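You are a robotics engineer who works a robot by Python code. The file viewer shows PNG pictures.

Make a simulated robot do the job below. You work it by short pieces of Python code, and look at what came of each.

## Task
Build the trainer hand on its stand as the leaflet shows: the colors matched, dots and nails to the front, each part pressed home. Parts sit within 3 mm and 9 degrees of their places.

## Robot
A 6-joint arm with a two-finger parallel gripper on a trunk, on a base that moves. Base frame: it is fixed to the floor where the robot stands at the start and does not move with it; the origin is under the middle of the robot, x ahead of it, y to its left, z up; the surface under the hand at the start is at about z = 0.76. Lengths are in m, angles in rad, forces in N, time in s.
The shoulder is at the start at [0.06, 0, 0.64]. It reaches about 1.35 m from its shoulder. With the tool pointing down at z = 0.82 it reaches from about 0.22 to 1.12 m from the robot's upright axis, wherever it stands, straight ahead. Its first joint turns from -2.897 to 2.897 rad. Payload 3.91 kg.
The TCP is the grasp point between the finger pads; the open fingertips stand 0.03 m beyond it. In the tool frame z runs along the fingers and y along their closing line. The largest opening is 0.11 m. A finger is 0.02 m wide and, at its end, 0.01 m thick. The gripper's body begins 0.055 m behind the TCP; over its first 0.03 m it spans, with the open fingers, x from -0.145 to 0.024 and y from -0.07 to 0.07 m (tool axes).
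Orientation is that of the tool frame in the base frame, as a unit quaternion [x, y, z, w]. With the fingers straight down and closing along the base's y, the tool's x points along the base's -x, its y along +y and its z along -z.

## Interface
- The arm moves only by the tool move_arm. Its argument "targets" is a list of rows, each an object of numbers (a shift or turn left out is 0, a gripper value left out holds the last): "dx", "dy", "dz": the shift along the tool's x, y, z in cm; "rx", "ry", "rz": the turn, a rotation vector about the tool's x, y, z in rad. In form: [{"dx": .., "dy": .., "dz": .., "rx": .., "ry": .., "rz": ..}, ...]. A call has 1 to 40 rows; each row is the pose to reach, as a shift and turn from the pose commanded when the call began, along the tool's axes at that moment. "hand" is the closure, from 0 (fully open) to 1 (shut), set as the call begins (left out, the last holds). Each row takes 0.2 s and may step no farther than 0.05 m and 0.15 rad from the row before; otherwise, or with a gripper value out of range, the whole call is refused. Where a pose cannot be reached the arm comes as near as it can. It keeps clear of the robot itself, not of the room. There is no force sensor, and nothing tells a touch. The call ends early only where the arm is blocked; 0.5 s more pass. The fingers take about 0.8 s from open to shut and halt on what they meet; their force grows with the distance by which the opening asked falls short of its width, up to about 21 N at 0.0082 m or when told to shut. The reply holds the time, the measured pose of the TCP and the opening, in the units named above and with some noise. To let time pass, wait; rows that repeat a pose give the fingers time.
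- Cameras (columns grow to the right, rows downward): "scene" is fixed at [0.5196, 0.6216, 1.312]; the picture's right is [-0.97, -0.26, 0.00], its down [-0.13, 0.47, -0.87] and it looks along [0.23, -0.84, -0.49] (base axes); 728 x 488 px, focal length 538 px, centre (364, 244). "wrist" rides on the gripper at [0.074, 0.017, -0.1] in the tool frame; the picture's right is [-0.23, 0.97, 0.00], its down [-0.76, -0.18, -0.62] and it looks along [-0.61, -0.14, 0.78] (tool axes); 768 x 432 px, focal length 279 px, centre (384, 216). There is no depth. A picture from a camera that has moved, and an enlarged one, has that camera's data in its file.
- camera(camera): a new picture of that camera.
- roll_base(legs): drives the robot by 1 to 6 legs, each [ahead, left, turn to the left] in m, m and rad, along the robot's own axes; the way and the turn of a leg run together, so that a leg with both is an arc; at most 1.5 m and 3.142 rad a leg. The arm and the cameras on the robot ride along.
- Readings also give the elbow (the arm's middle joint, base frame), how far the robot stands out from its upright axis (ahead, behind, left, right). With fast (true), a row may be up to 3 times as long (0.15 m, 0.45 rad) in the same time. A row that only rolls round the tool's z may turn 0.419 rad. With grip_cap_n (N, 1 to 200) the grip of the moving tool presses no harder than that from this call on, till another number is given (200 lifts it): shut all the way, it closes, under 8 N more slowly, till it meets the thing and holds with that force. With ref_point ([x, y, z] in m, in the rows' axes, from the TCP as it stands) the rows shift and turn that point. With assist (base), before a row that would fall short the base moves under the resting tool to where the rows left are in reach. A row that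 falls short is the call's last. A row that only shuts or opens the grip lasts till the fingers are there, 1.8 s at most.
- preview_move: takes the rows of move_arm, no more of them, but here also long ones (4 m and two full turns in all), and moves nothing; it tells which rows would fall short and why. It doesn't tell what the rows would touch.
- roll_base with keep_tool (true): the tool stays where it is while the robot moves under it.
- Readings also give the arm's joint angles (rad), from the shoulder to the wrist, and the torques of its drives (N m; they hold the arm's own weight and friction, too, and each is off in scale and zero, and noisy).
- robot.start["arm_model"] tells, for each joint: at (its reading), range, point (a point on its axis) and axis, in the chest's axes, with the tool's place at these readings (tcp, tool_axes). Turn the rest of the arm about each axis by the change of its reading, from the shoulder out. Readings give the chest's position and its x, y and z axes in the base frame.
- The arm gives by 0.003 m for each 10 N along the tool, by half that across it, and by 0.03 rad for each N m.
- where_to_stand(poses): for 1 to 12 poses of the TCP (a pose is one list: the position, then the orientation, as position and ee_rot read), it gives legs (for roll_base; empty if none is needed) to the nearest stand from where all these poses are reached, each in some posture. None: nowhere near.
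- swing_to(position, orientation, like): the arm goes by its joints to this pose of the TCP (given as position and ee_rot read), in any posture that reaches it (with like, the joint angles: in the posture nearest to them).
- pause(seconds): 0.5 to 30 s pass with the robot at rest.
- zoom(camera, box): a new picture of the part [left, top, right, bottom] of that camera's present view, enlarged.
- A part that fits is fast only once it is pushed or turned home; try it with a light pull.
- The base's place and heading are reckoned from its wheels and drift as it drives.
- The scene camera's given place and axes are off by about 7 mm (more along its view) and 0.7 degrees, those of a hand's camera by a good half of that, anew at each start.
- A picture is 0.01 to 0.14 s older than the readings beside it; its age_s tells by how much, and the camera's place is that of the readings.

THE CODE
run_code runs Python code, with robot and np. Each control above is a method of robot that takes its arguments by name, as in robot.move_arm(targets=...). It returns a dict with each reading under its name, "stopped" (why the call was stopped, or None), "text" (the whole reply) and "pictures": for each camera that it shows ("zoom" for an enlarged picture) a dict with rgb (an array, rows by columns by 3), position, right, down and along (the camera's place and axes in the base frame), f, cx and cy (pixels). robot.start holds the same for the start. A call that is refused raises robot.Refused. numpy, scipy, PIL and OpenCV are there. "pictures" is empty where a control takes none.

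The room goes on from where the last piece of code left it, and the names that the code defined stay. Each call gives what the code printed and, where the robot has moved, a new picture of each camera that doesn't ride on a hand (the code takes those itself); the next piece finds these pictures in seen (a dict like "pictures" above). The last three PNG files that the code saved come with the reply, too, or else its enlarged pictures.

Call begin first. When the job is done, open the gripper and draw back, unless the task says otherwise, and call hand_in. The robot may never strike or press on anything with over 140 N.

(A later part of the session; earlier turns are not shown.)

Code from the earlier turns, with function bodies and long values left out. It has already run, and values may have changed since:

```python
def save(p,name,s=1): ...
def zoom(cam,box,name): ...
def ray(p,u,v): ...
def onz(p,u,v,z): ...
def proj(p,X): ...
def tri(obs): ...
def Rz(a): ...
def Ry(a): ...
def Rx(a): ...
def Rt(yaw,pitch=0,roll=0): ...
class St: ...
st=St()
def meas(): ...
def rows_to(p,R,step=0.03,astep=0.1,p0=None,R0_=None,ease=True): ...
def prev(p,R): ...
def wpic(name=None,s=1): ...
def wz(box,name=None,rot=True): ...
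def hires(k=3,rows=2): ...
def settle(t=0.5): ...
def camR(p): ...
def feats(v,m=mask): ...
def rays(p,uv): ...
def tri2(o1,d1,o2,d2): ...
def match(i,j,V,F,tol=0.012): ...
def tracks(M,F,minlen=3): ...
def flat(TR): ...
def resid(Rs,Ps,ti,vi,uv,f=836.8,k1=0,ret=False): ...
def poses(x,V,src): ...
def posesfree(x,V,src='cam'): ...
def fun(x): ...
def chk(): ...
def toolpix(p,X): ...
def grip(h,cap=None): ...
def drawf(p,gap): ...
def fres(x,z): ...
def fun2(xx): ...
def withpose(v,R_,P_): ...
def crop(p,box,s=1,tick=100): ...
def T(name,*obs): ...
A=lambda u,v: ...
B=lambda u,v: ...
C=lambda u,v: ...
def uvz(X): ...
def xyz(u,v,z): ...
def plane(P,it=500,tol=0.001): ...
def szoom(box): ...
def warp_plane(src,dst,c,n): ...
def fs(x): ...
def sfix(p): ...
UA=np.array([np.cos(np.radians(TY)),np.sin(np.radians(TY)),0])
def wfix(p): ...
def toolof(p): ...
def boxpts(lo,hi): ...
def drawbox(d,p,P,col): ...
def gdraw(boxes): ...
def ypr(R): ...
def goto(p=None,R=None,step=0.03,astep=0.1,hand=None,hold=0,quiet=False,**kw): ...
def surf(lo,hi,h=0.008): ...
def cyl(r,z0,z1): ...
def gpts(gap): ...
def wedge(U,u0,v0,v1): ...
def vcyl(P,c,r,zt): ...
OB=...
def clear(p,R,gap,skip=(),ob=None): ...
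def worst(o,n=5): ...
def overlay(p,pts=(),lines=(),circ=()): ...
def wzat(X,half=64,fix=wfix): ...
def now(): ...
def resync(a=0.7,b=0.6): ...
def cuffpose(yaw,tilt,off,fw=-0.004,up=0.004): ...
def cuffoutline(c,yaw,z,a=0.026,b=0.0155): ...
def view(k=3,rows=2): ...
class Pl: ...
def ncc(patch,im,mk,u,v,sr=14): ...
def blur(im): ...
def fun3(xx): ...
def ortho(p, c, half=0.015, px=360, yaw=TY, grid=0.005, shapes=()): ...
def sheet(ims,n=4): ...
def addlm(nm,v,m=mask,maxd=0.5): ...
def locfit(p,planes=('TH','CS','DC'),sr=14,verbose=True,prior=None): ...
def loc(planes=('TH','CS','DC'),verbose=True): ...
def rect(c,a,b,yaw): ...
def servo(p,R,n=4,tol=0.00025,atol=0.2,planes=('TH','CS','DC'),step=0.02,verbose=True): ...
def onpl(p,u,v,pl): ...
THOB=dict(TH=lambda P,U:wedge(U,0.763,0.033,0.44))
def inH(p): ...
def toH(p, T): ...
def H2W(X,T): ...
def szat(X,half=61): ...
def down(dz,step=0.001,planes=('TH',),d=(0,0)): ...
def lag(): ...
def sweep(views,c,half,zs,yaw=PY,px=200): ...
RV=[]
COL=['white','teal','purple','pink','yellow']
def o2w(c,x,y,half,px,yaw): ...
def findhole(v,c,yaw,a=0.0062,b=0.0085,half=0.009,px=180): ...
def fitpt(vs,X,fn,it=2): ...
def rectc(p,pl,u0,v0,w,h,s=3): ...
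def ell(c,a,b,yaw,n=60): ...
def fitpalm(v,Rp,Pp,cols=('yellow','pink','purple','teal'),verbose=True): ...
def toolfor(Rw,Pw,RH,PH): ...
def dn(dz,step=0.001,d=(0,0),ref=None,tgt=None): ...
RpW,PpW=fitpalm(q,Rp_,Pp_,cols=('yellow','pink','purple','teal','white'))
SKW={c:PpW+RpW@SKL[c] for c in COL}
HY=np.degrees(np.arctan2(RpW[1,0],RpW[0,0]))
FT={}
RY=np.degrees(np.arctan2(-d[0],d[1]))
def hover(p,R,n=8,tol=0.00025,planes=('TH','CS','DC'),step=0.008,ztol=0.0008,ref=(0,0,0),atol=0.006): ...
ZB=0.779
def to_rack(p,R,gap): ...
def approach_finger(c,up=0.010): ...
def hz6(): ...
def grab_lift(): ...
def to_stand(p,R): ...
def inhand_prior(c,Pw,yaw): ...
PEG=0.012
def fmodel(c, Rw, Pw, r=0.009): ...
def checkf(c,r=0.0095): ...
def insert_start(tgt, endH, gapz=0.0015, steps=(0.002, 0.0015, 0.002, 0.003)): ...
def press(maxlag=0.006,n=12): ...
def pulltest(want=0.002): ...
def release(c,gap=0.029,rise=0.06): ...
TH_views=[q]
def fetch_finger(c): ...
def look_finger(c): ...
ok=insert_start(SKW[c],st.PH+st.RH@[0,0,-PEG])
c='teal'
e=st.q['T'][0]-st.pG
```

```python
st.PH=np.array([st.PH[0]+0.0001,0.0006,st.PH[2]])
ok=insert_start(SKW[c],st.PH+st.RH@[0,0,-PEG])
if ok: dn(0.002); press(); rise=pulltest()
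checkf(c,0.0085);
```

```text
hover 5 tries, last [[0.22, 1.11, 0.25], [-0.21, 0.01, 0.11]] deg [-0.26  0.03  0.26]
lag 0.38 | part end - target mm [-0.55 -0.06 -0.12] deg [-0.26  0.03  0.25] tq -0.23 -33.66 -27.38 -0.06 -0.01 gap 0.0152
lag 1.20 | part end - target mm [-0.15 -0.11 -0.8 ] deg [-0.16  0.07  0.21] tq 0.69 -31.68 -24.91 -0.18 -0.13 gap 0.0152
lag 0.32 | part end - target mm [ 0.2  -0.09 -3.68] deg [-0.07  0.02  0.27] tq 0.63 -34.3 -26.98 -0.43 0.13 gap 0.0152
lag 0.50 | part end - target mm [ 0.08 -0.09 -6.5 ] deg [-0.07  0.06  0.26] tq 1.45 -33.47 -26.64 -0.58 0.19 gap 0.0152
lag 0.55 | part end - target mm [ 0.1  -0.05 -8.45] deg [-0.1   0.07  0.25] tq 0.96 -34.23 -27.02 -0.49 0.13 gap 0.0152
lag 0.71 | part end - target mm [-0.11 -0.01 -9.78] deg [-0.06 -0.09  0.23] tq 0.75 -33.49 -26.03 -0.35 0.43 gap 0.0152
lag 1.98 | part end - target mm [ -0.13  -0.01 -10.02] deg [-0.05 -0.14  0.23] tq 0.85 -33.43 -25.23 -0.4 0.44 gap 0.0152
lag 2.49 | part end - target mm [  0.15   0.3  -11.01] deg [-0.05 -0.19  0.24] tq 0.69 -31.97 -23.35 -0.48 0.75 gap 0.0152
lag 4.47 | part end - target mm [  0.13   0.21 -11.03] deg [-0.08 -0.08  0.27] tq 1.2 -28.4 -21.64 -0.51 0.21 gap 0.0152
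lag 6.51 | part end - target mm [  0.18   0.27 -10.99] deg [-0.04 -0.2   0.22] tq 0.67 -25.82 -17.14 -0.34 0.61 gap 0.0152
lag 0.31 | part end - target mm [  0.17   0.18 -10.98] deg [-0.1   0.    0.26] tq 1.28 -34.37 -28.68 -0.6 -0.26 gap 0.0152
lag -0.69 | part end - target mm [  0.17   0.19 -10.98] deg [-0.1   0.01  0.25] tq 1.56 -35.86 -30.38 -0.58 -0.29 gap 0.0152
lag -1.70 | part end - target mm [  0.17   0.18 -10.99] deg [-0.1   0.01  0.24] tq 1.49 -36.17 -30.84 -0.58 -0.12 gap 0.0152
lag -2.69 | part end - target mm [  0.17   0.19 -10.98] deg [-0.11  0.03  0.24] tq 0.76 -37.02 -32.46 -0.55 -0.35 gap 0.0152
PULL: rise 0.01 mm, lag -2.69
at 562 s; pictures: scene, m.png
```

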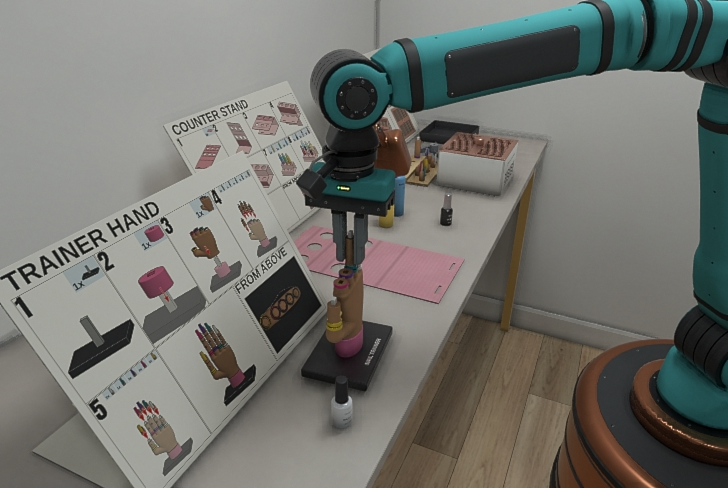

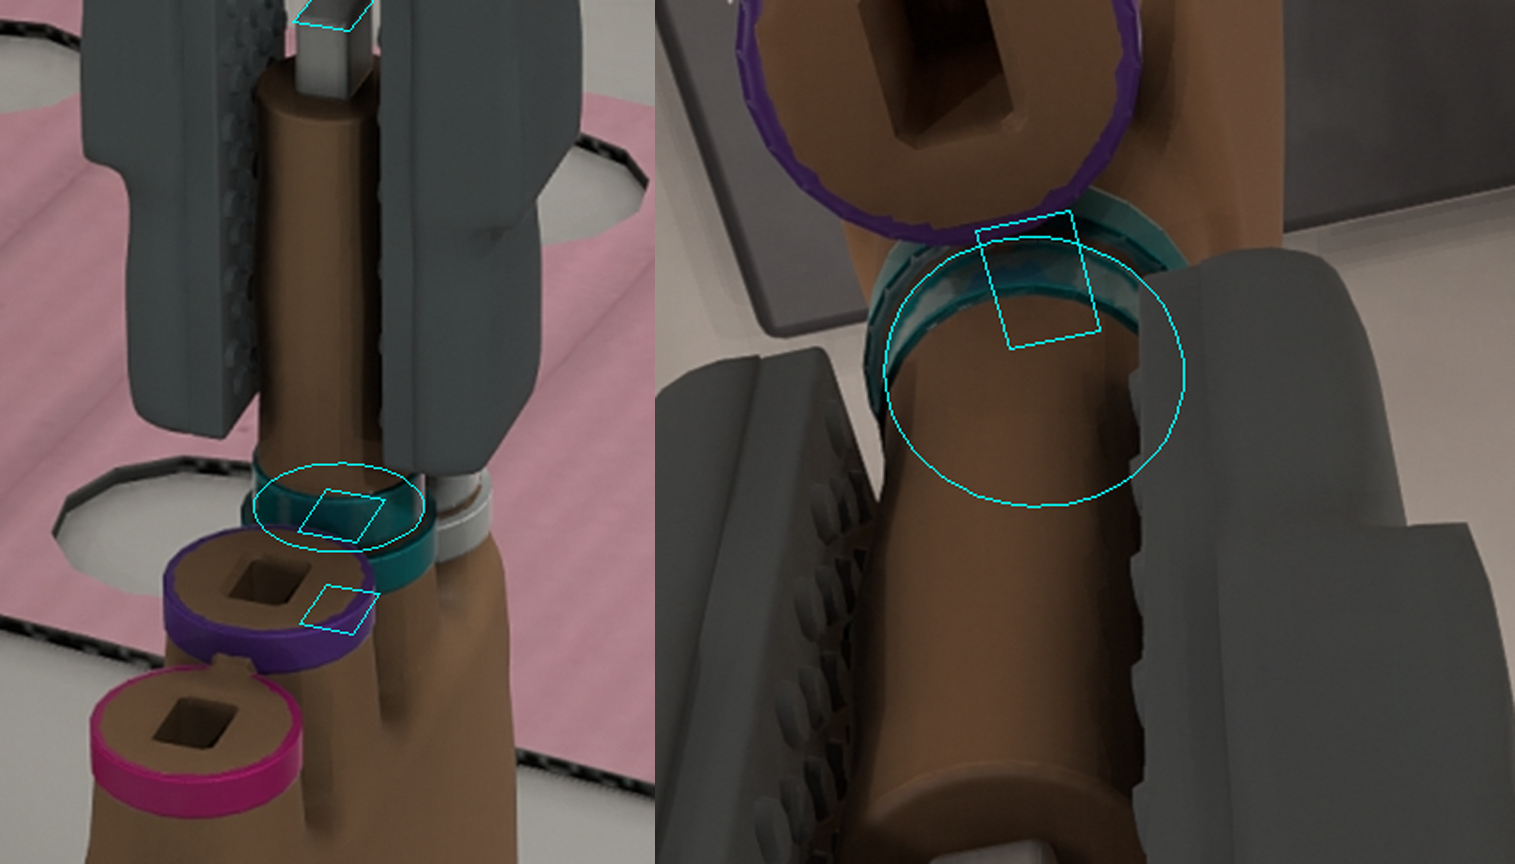

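```python
release('teal',0.027,0.075); TH_views.append(loc())
c='purple'
RG=Rt(RY-90); pG=np.r_[FT[c][:2],ZB+0.012+0.03]-0.0006*UA
to_rack(pG,RG,0.027)
q=hover(np.r_[pG[:2],FT[c][2]+0.036],RG,n=3,tol=0.0008,step=0.02)
RV.append(q)
foot=[[np.r_[pG[:2],z]+Rz(RY)@[sg*x,y,0] for x,y in((.0135,-.01),(.0135,.01),(.0235,.01),(.0235,-.01),(.0135,-.01))] for sg in(-1,1) for z in(0.808,)]
cc_=np.r_[pG[:2],0.808]-0.02*UA
save(sheet([ortho(v,cc_,0.04,500,RY,0.01,foot) for v in(q,RV[3],RV[2])],3),'m.png')
```

```text
lag 0.30 | part end - target mm [  0.16   0.18 -10.98] deg [-0.1   0.02  0.25] tq 1.47 -34.67 -29.57 -0.56 -0.13 gap 0.0152
gap 0.0269 None
loc {'TH': 78, 'CS': 0, 'DC': 0} res px 0.06 drot mrad [ 0.3 -0.4  0. ] dpos mm [-0.36 -1.66  0.04]
hover 2 tries, last [[1.65, 0.94, -0.39], [0.27, -0.34, -0.09]] deg [-0.24  0.07 -0.15]
at 578 s; pictures: scene, m.png
```

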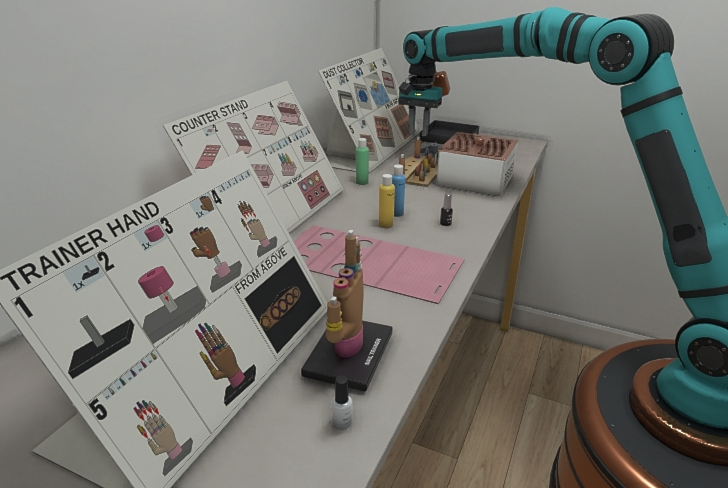

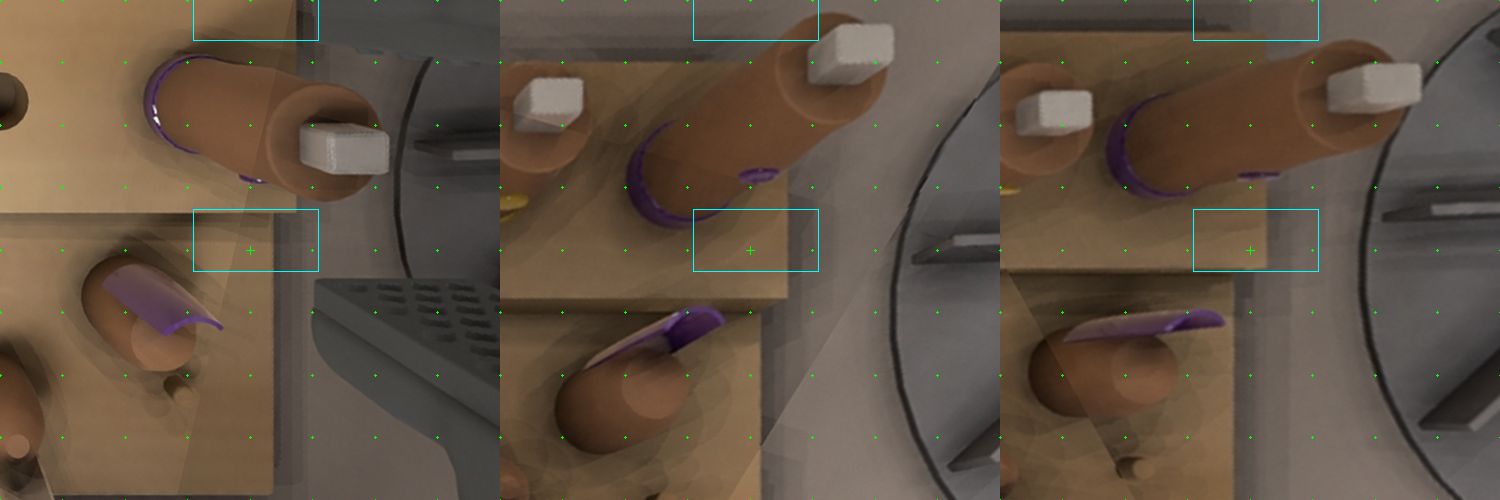

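```python
hover(pG,RG,n=5,tol=0.0005,step=0.006); st.pG,st.RG=pG,RG
fetch_finger(c)
```

```text
hover 3 tries, last [[0.31, -0.66, -0.41], [-0.3, 0.29, -0.05]] deg [-0.21  0.05 -0.15]
gap 0.0168 None
gap 0.0161 None
grasp pose err [-0.27  0.01  0.44] [-97.514    0.1129   0.0937] [-0.87, -42.02, 0.37, -25.31, 0.08, -0.41, 0.14]
[-0.48  0.88 -0.36] [-0.41, -43.39, 0.75, -27.12, -0.06, -0.19, 0.15] 0.0162
[ 0.05 -0.09 -1.63] [0.14, -44.39, 0.63, -26.96, -0.17, -0.26, 0.15] 0.0162
[-0.1   0.72 -0.72] [0.13, -43.36, 0.56, -26.91, -0.07, -0.25, 0.16] 0.0162
in hand [ 0.0001  0.0008 -0.0424]
hover 2 tries, last [[0.95, 1.52, 0.21], [-0.3, 0.56, -0.11]] deg [-0.14 -0.11 -0.08]
socket seen - mapped mm [0.05 0.05 0.  ]
at 604 s; pictures: scene, m.png, n.png
```

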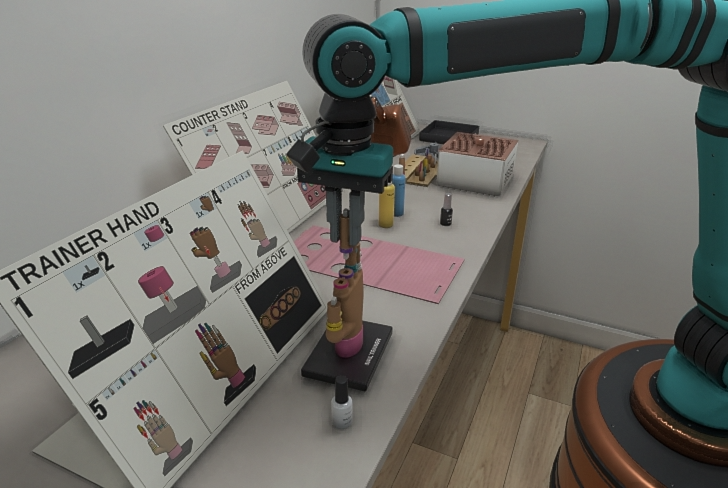

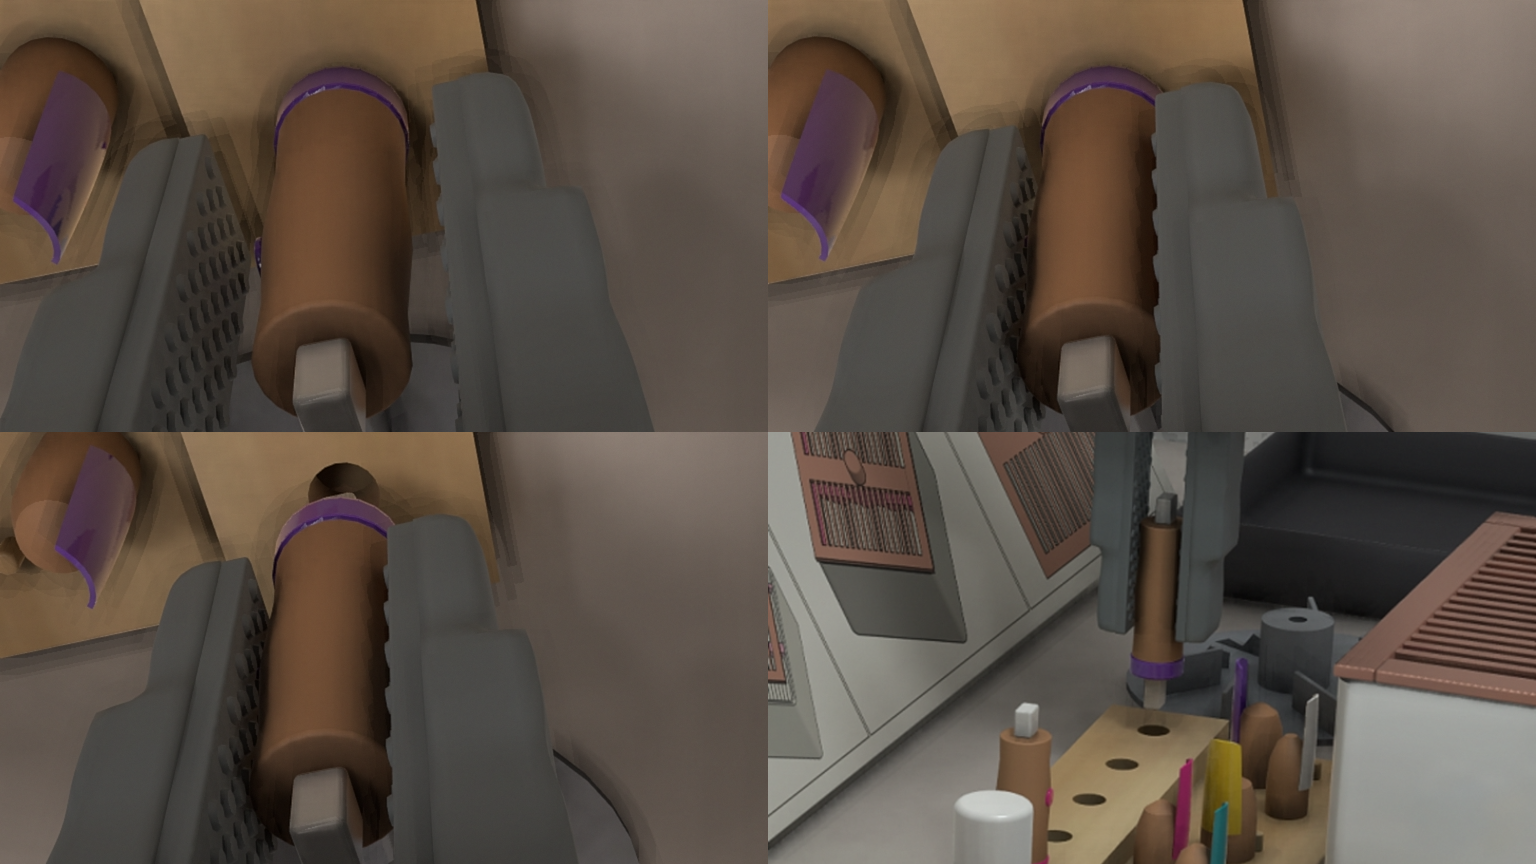

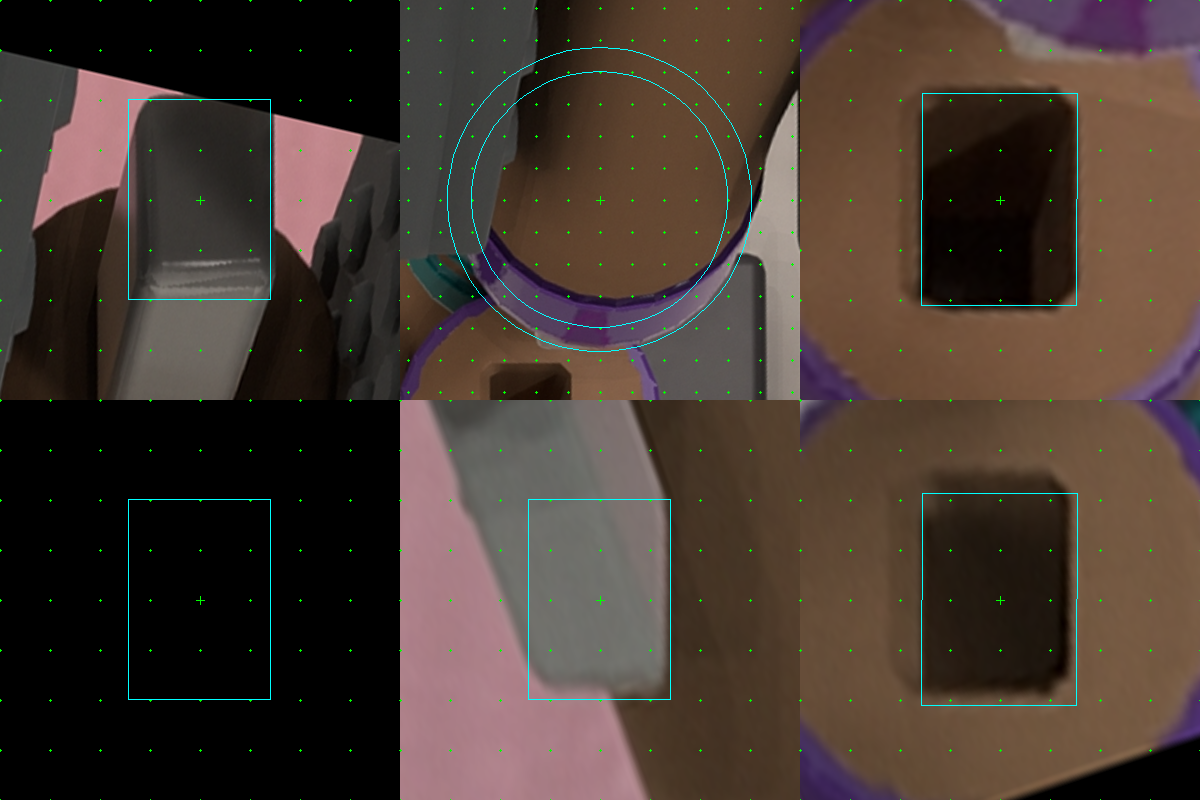

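```python
st.PH=np.array([st.PH[0]-0.0001,0.00055,st.PH[2]])
ok=insert_start(SKW[c],st.PH+st.RH@[0,0,-PEG])
if ok: dn(0.002); press(); rise=pulltest()
checkf(c,0.009);
```

```text
hover 5 tries, last [[-0.35, -0.42, -0.54], [-0.05, -0.09, 0.1]] deg [-0.15 -0.12 -0.09]
lag 0.45 | part end - target mm [-0.32 -0.21 -0.05] deg [-0.13 -0.12 -0.07] tq 0.31 -34.76 -27.38 -0.17 -0.1 gap 0.0162
lag 0.20 | part end - target mm [ 0.   -0.17 -1.8 ] deg [-0.08 -0.16 -0.07] tq 0.78 -34.45 -26.96 -0.19 0.01 gap 0.0162
lag 0.08 | part end - target mm [-0.21 -0.1  -3.91] deg [-0.1  -0.24 -0.08] tq 0.04 -34.77 -26.88 -0.07 0.25 gap 0.0162
lag 1.11 | part end - target mm [-0.32 -0.16 -5.88] deg [-0.11 -0.46 -0.08] tq -1.62 -33.75 -24.16 0.3 0.77 gap 0.0162
lag 1.10 | part end - target mm [-0.33 -0.15 -7.9 ] deg [ 0.   -0.48 -0.07] tq -0.04 -34.58 -23.3 0.11 0.93 gap 0.0162
lag 0.38 | part end - target mm [ -0.32  -0.18 -10.12] deg [ 0.04 -0.46 -0.07] tq -0.71 -34.31 -23.72 0.04 0.95 gap 0.0162
lag 0.99 | part end - target mm [  0.06   0.12 -11.01] deg [-0.17 -0.12 -0.07] tq -1.08 -33.33 -24.0 0.2 0.51 gap 0.0162
lag 2.49 | part end - target mm [  0.02   0.12 -11.01] deg [-0.13 -0.15 -0.07] tq -0.49 -33.0 -22.31 0.09 0.88 gap 0.0162
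lag 4.50 | part end - target mm [ -0.03   0.13 -11.  ] deg [-0.16 -0.23 -0.06] tq -1.87 -28.36 -17.33 0.44 0.96 gap 0.0162
lag 6.47 | part end - target mm [  0.11   0.11 -11.02] deg [-0.12 -0.18 -0.03] tq 0.0 -25.14 -14.97 0.06 0.36 gap 0.0162
lag 0.31 | part end - target mm [  0.13   0.1  -11.02] deg [-0.09 -0.03 -0.05] tq 1.07 -33.41 -26.15 -0.43 0.12 gap 0.0162
lag -0.71 | part end - target mm [  0.14   0.12 -11.03] deg [-0.09 -0.01 -0.06] tq 1.36 -34.43 -28.15 -0.49 -0.06 gap 0.0162
lag -1.69 | part end - target mm [  0.13   0.1  -11.01] deg [-0.13 -0.04 -0.07] tq 0.44 -36.78 -29.83 -0.17 -0.13 gap 0.0162
lag -2.69 | part end - target mm [  0.07   0.09 -11.01] deg [-0.09 -0.09 -0.06] tq 0.17 -39.13 -30.31 -0.3 0.49 gap 0.0162
PULL: rise 0.01 mm, lag -2.69
at 627 s; pictures: scene, m.png
```

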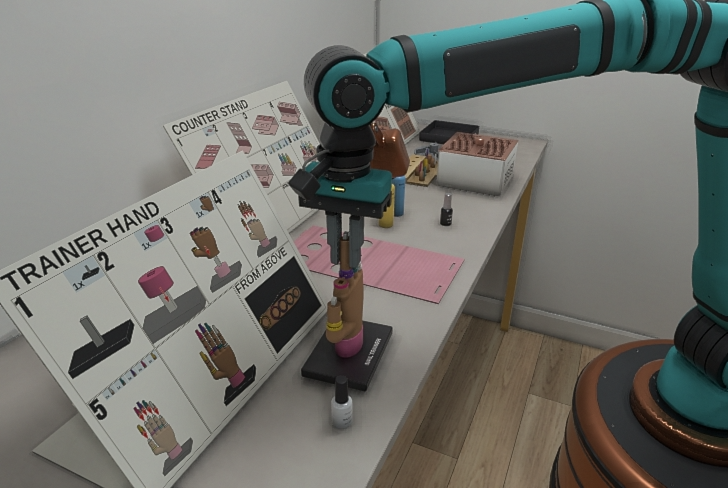

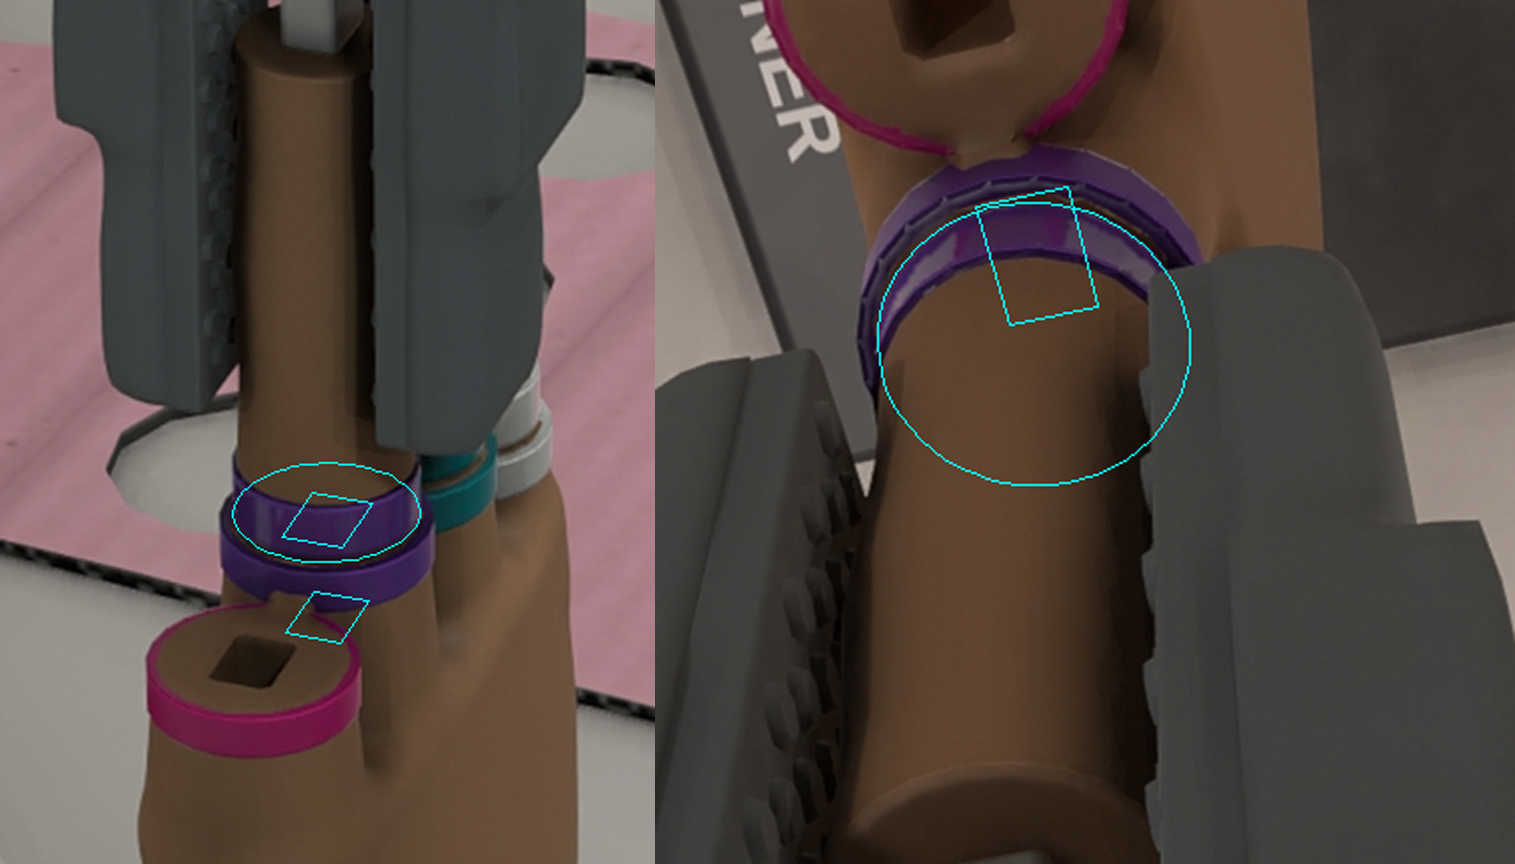

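```python
OB['bottle']=lambda P,U:vcyl(P,np.array([0.854,-0.676]),.017,.878)
release('purple',0.027,0.08); TH_views.append(loc())
c='pink'; approach_finger(c,0.010)
e=st.q['T'][0]-st.pG; assert np.abs(e).max()<0.001
RV.append(st.q)
fetch_finger(c)
```

```text
lag 0.32 | part end - target mm [ -0.03   0.09 -10.99] deg [-0.08 -0.15 -0.06] tq 0.42 -35.4 -25.95 -0.28 0.86 gap 0.0162
gap 0.0269 None
loc {'TH': 87, 'CS': 0, 'DC': 0} res px 0.05 drot mrad [-0.5 -0.3  0.1] dpos mm [-0.29 -1.72  0.77]
[('fing-table', 29), ('body-bottle', 32), ('cam-bottle', 50)]
hover 2 tries, last [[-1.65, 2.05, 0.59], [-0.31, -0.02, 0.14]] deg [ 0.19 -0.26 -0.18]
hover 5 tries, last [[-0.28, -0.49, -0.61], [1.7, 0.11, 0.91]] deg [-0.1  -0.1  -0.13]
Traceback (most recent call last):
  File "code76", line 5, in <module>
    e=st.q['T'][0]-st.pG; assert np.abs(e).max()<0.001
                                 ^^^^^^^^^^^^^^^^^^^^^
AssertionError
at 649 s; pictures: scene, 2444_zoom.png, 2445_zoom.png, 2446_zoom.png
```

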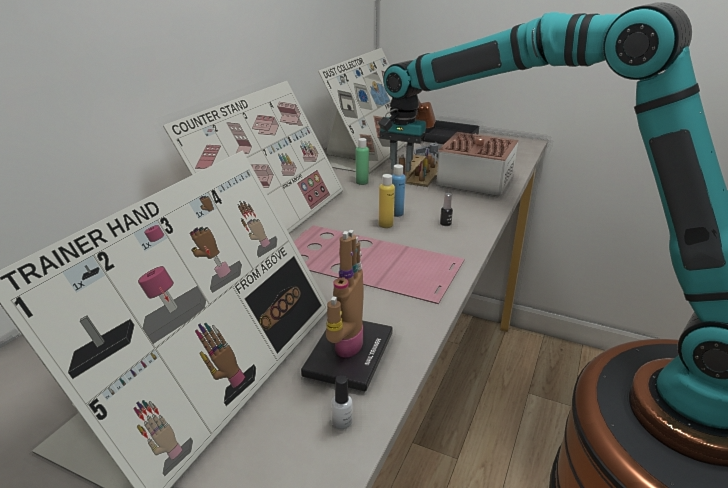

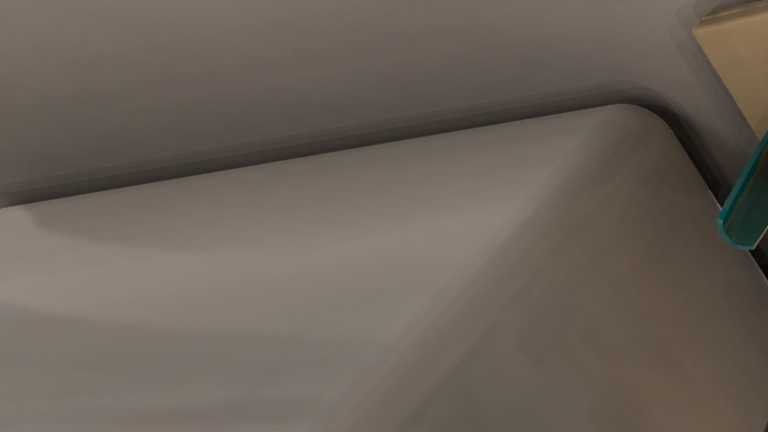

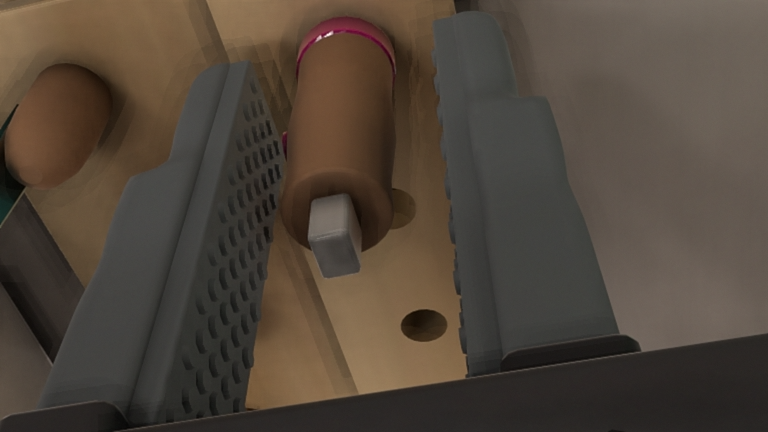

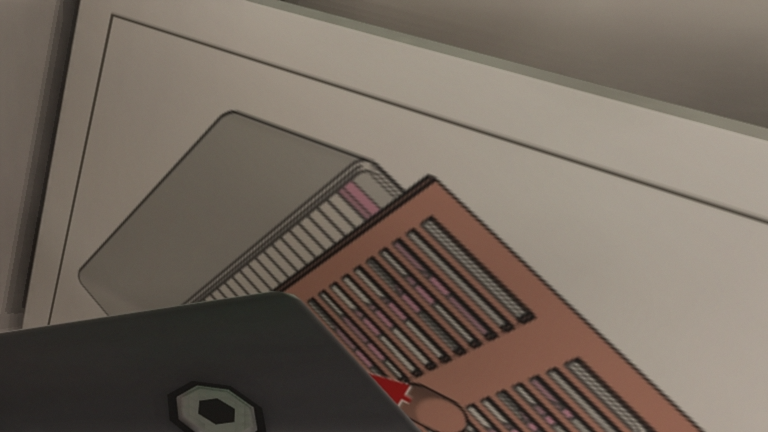

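```python
hover(st.pG,st.RG,n=8,tol=0.0006,step=0.006)
e=st.q['T'][0]-st.pG; assert np.abs(e).max()<0.001
RV.append(st.q)
fetch_finger(c)
```

```text
hover 2 tries, last [[1.67, 0.1, 0.9], [0.15, -0.28, -0.09]] deg [-0.2  -0.25 -0.08]
gap 0.0161 None
gap 0.0155 None
grasp pose err [ 0.69 -0.28  0.49] [-97.4787   0.1157  -0.107 ] [-0.11, -39.65, 0.82, -26.24, -0.15, -0.19, 0.06]
[ 0.62 -0.26  0.61] [-0.15, -40.03, -0.14, -27.09, 0.0, -0.17, 0.06] 0.0155
[1.41 0.09 0.28] [0.08, -39.74, 0.31, -26.3, -0.14, -0.15, 0.18] 0.0155
[-0.7  -0.4   0.73] [-0.07, -38.95, -0.08, -26.61, -0.12, -0.25, 0.16] 0.0155
in hand [-0.0001 -0.0002 -0.0405]
hover 2 tries, last [[1.12, -0.56, -0.38], [0.2, -0.17, 0.03]] deg [ 0.02  0.15 -0.07]
socket seen - mapped mm [-0.15 -0.04  0.  ]
at 673 s; pictures: scene, m.png, n.png
```

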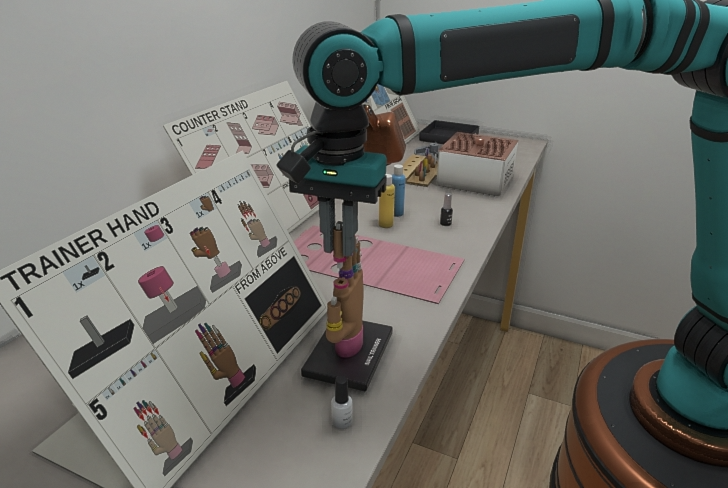

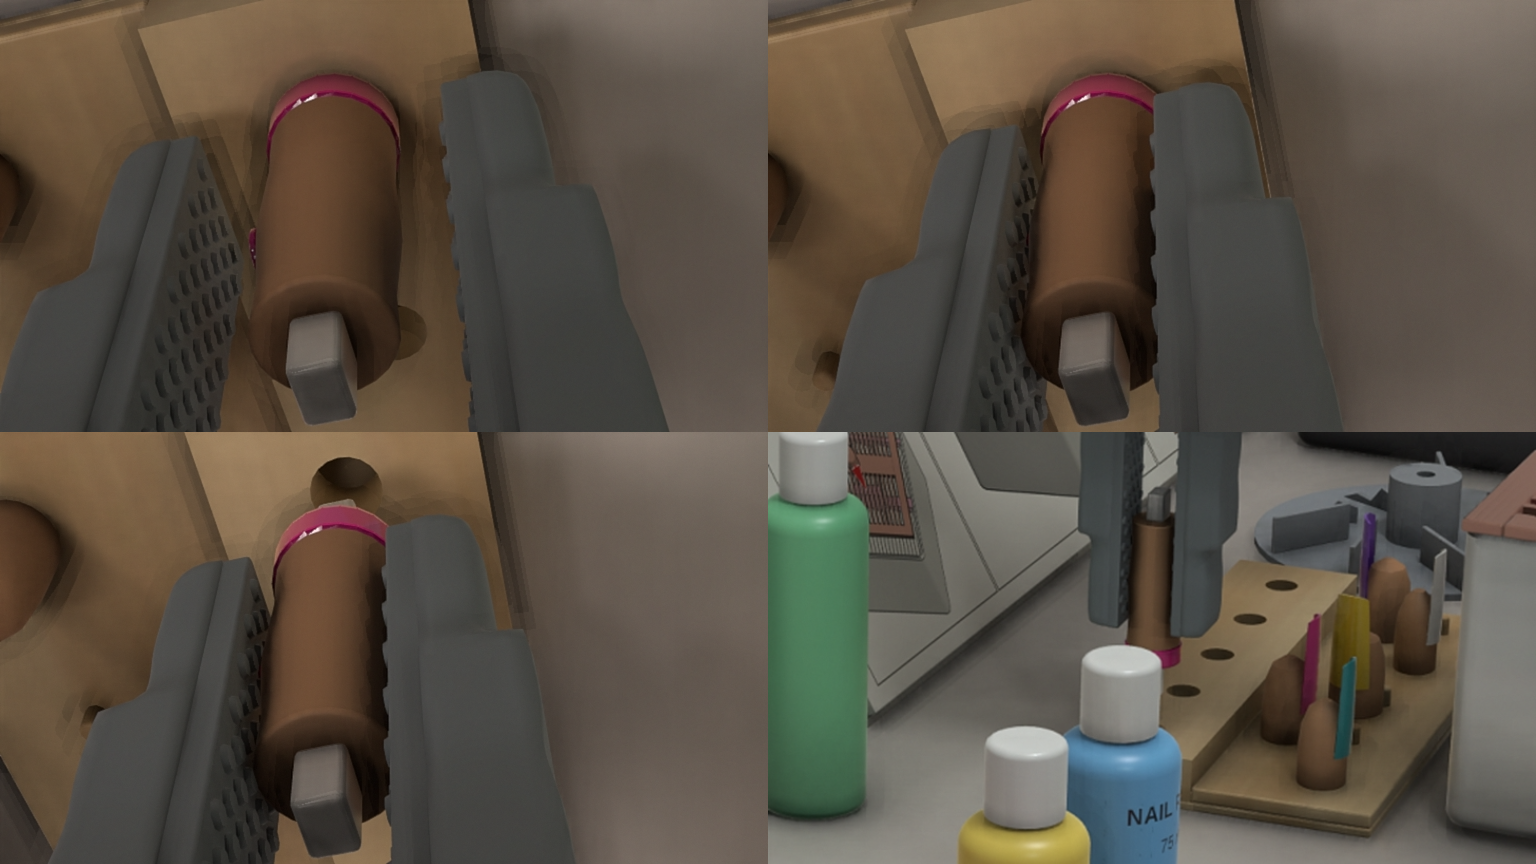

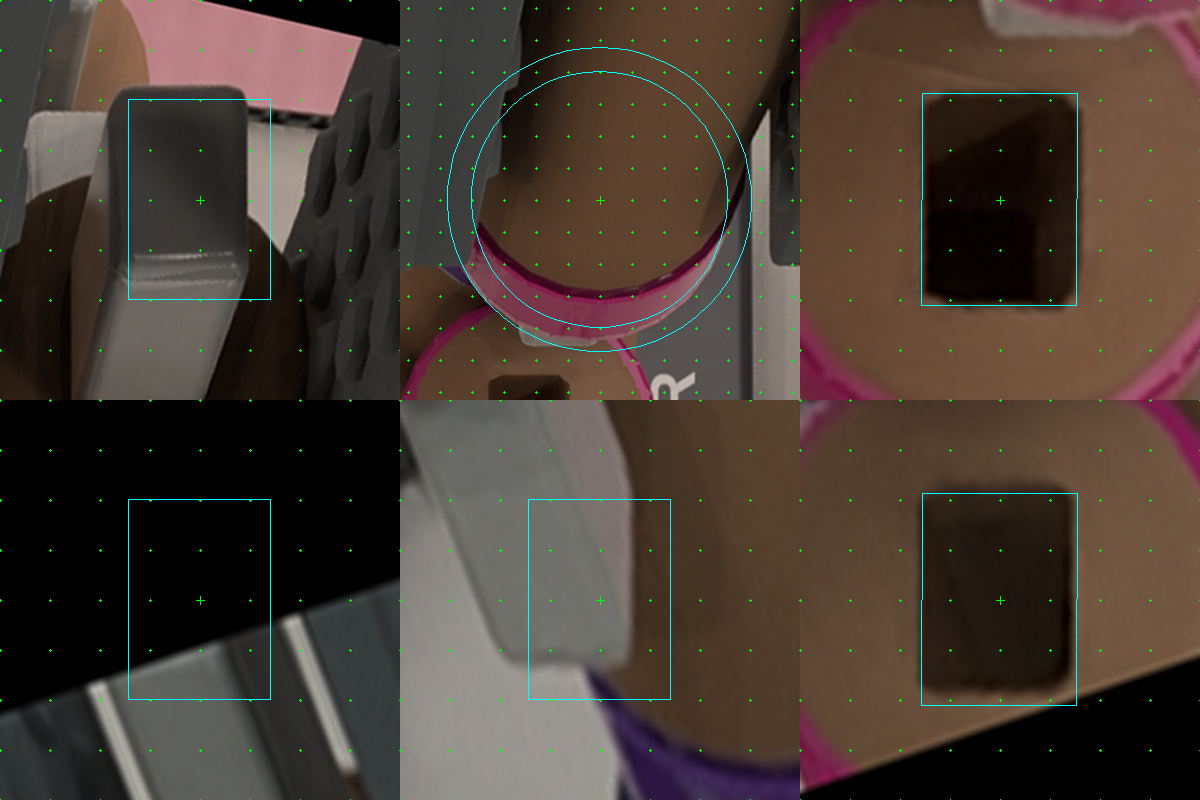

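```python
st.PH=np.array([st.PH[0]+0.0005,0.0007,st.PH[2]])
ok=insert_start(SKW[c],st.PH+st.RH@[0,0,-PEG])
if ok: dn(0.002); press(); rise=pulltest()
checkf(c,0.009);
```

```text
hover 2 tries, last [[-0.05, -1.29, -0.17], [-0.04, -0.03, 0.55]] deg [ 0.01  0.13 -0.07]
lag 0.24 | part end - target mm [ 0.31  0.31 -0.26] deg [ 0.02  0.14 -0.07] tq 0.04 -35.28 -27.51 -0.11 -0.01 gap 0.0155
lag 0.86 | part end - target mm [-0.33  0.2  -1.14] deg [-0.04  0.13 -0.08] tq -0.29 -34.48 -26.85 0.04 -0.02 gap 0.0155
lag 1.93 | part end - target mm [-0.1  -0.37 -2.07] deg [-0.04  0.12 -0.08] tq -1.38 -35.66 -27.66 0.11 -0.21 gap 0.0155
BLOCKED
at 680 s; pictures: scene, m.png
```

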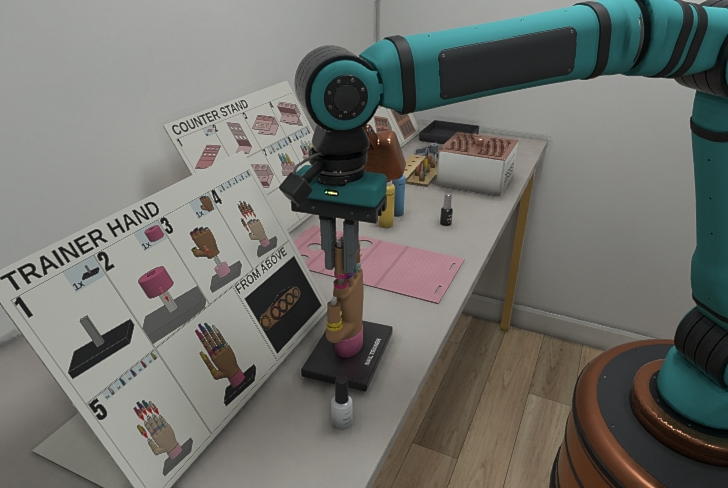

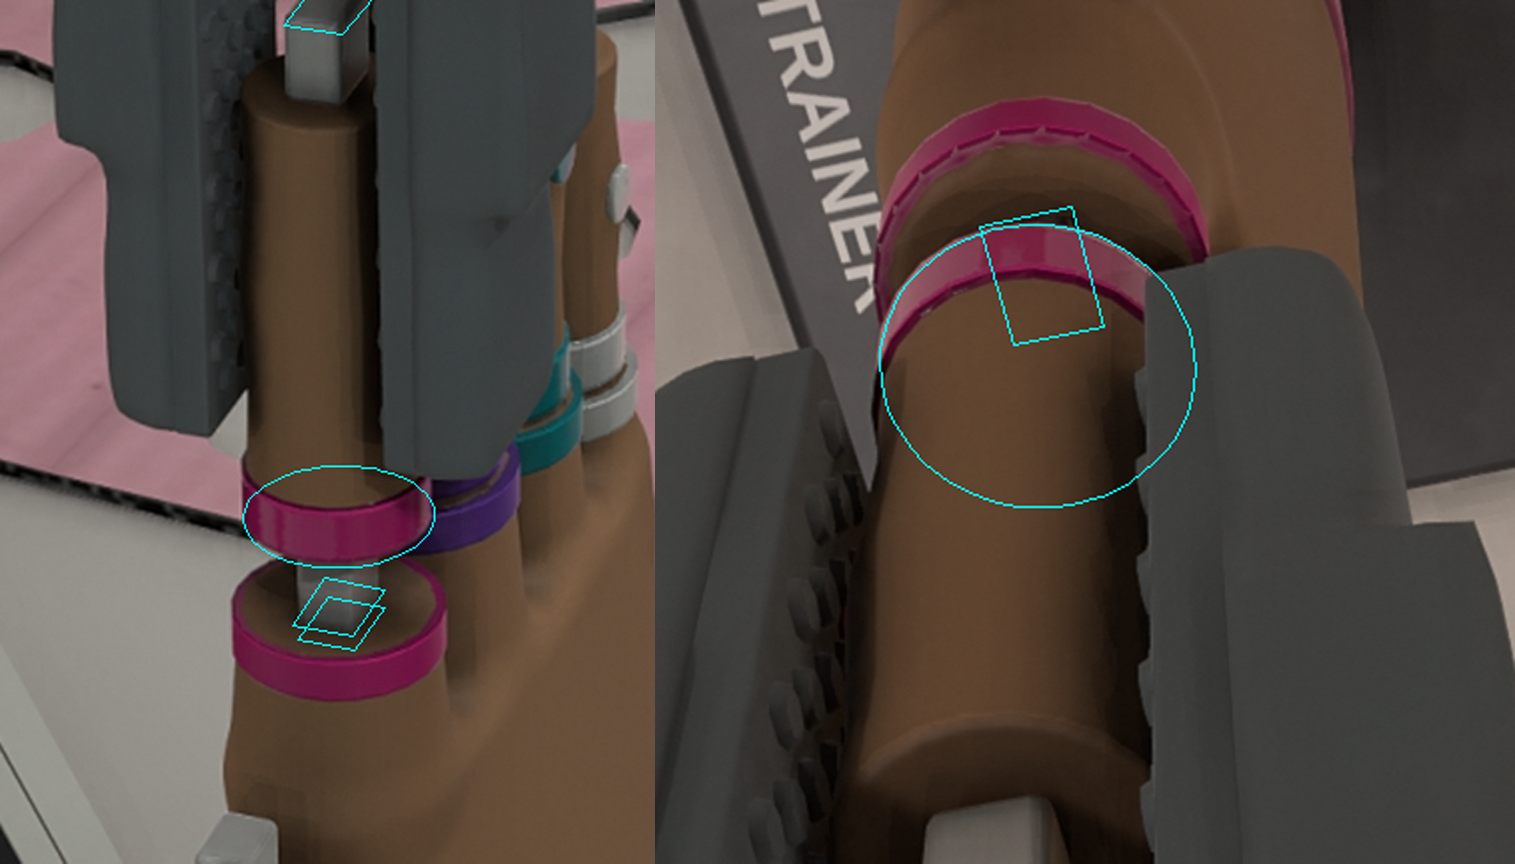

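```python
dn(0.0015,d=(0,0.0002)); dn(0.002)
if (H2W(st.ref,st.q['T'])-st.tgt)[2]<-0.004:
    dn(0.002); press(0.0068); rise=pulltest()
checkf(c,0.009);
```

```text
lag 0.92 | part end - target mm [-0.21 -0.27 -4.58] deg [-0.35 -0.1  -0.07] tq -1.8 -34.78 -27.52 0.55 -0.16 gap 0.0155
lag 1.63 | part end - target mm [-0.18 -0.27 -5.86] deg [-0.41 -0.06 -0.06] tq -1.34 -34.72 -26.97 0.65 -0.31 gap 0.0155
lag 1.23 | part end - target mm [-0.04 -0.24 -8.27] deg [-0.35 -0.   -0.09] tq -1.42 -35.14 -27.46 0.46 -0.35 gap 0.0155
lag 1.44 | part end - target mm [-0.06 -0.25 -9.56] deg [-0.38  0.01 -0.08] tq -1.82 -34.17 -26.97 0.61 -0.48 gap 0.0155
lag 0.78 | part end - target mm [  0.11  -0.56 -11.71] deg [-0.19 -0.07 -0.09] tq -1.98 -33.8 -26.8 0.55 -0.43 gap 0.0155
lag 2.29 | part end - target mm [  0.11  -0.55 -11.71] deg [-0.19 -0.07 -0.09] tq -2.16 -32.14 -25.46 0.56 -0.42 gap 0.0155
lag 4.29 | part end - target mm [  0.1   -0.55 -11.71] deg [-0.19 -0.1  -0.09] tq -1.84 -29.69 -22.06 0.55 -0.33 gap 0.0155
lag 6.28 | part end - target mm [  0.1   -0.54 -11.72] deg [-0.19 -0.11 -0.09] tq -1.57 -28.54 -19.88 0.51 -0.24 gap 0.0155
lag 8.28 | part end - target mm [  0.05  -0.58 -11.72] deg [-0.12 -0.24 -0.07] tq -2.03 -26.66 -15.12 0.63 0.4 gap 0.0155
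lag 0.32 | part end - target mm [  0.05  -0.61 -11.7 ] deg [-0.18 -0.16 -0.08] tq -2.5 -36.41 -26.9 0.78 0.27 gap 0.0155
lag -0.68 | part end - target mm [  0.03  -0.61 -11.7 ] deg [-0.18 -0.16 -0.08] tq -2.64 -37.67 -28.66 0.68 0.43 gap 0.0155
lag -1.66 | part end - target mm [ -0.02  -0.6  -11.68] deg [-0.18 -0.16 -0.08] tq -2.82 -38.72 -30.18 0.8 0.49 gap 0.0155
lag -2.68 | part end - target mm [  0.06  -0.59 -11.7 ] deg [-0.2  -0.04 -0.07] tq -2.01 -39.54 -33.17 0.71 -0.3 gap 0.0155
PULL: rise 0.02 mm, lag -2.68
at 695 s; pictures: scene, m.png
```

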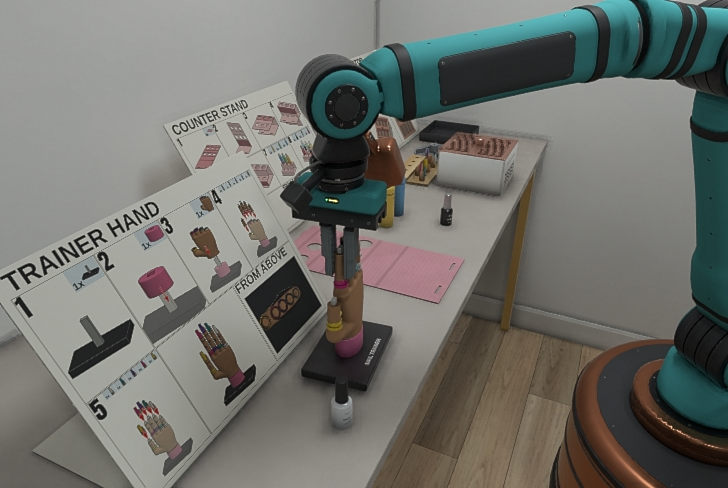

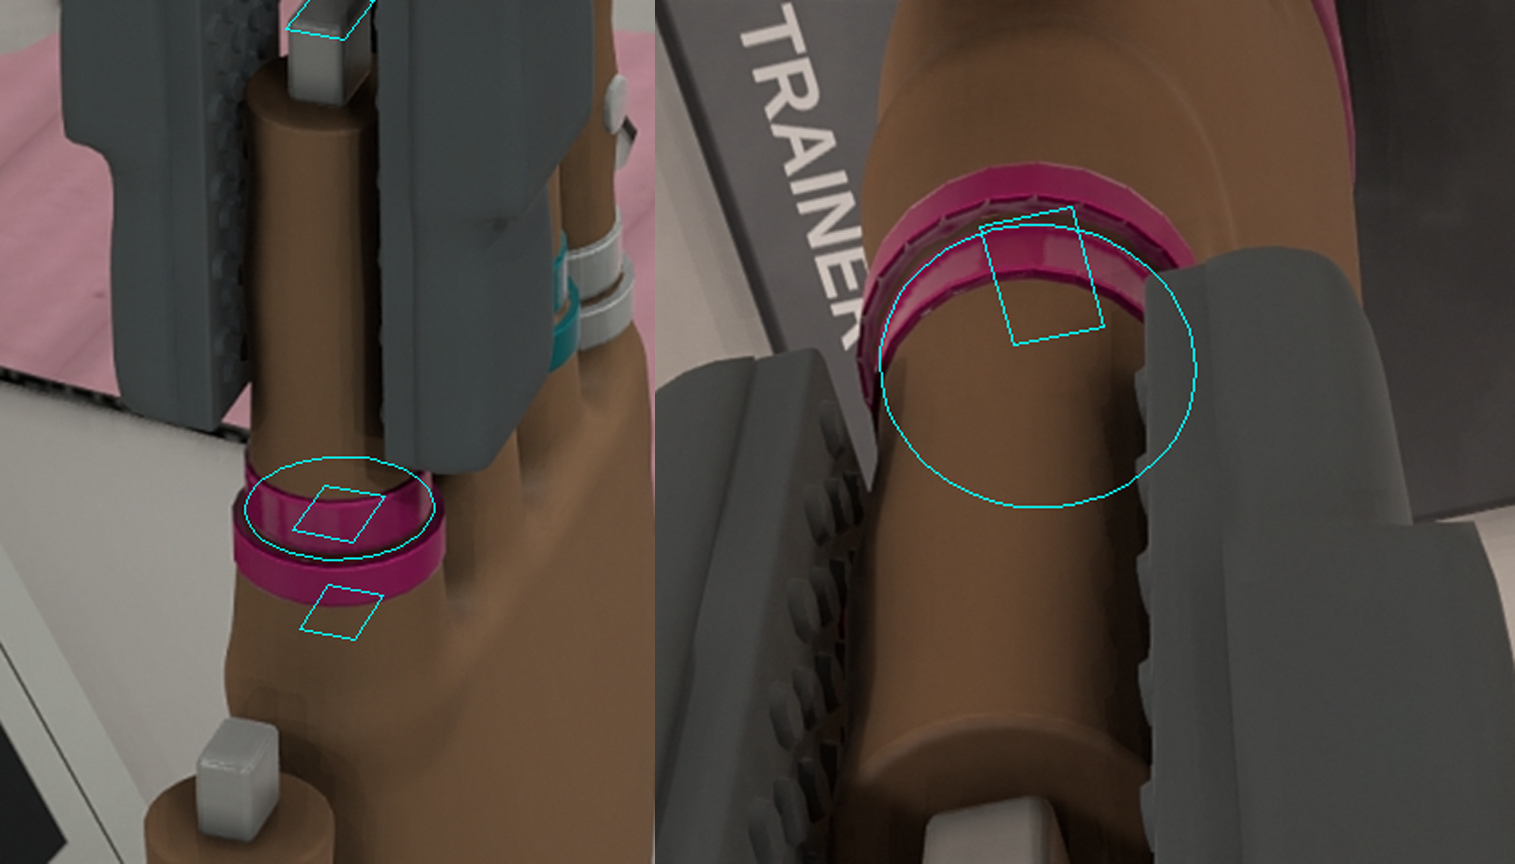

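```python
release('pink',0.027,0.085); HV=[loc()]
goto([0.69,0.0,1.06],hand=0.3)
for p,R in [([0.69,-0.02,1.04],Rt(-94)),([0.67,0.0,1.04],Rt(-50)),([0.66,0.02,1.04],Rt(-4)),([0.68,0.04,1.04],Rt(40))]:
    p=np.array(p); o=clear(p,R,0.11,ob=THOB); assert min(o.values())>0.03
    goto(p,R,quiet=True); HV.append(loc())
PT={c:SKW[c]+RpW@[0,0,0.001+FT[c][2]-ZB] for c in COL}; print(PT)
save(sheet([ortho(v,PT[c],0.009,280,HY,0.002,[rect(PT[c],.0055,.0078,HY)]) for v in HV for c in COL[::-1]],5),'m.png')
save(szat(SKW['pink']+[0,0,0.0],100),'z.png')
```

```text
lag 0.32 | part end - target mm [  0.08  -0.6  -11.68] deg [-0.1   0.01 -0.07] tq 0.47 -37.77 -30.48 -0.15 -0.33 gap 0.0155
gap 0.0263 None
loc {'TH': 104, 'CS': 0, 'DC': 0} res px 0.05 drot mrad [-0.1  0.8  0.3] dpos mm [ 0.71 -1.12  0.78]
t 702.0 pos [ 0.691  -0.0004  1.0605] err mm [ 1.  -0.4  0.5] rot err [-0.27  0.23 -0.02] gap 0.0763
loc {'TH': 74, 'CS': 4, 'DC': 0} res px 0.07 drot mrad [-0.2  0.   0.7] dpos mm [ 0.88 -1.68 -0.18]
loc {'TH': 85, 'CS': 0, 'DC': 0} res px 0.06 drot mrad [ 0.3 -0.5 -0.2] dpos mm [ 0.34 -0.56 -0.27]
loc {'TH': 100, 'CS': 0, 'DC': 0} res px 0.04 drot mrad [ 0.3  0.  -0.2] dpos mm [ 0.23 -0.03  0.34]
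loc {'TH': 122, 'CS': 0, 'DC': 0} res px 0.05 drot mrad [ 0.6 -0.3  0.6] dpos mm [-1.33 -0.69  1.04]
{'white': array([ 0.6951, -0.0295,  0.9511]), 'teal': array([ 0.6964, -0.0101,  0.9711]), 'purple': array([0.6978, 0.0104, 0.9791]), 'pink': array([0.6992, 0.0309, 0.9691]), 'yellow': array([0.7009, 0.0584, 0.905 ])}
at 711 s; pictures: scene, m.png, z.png
```

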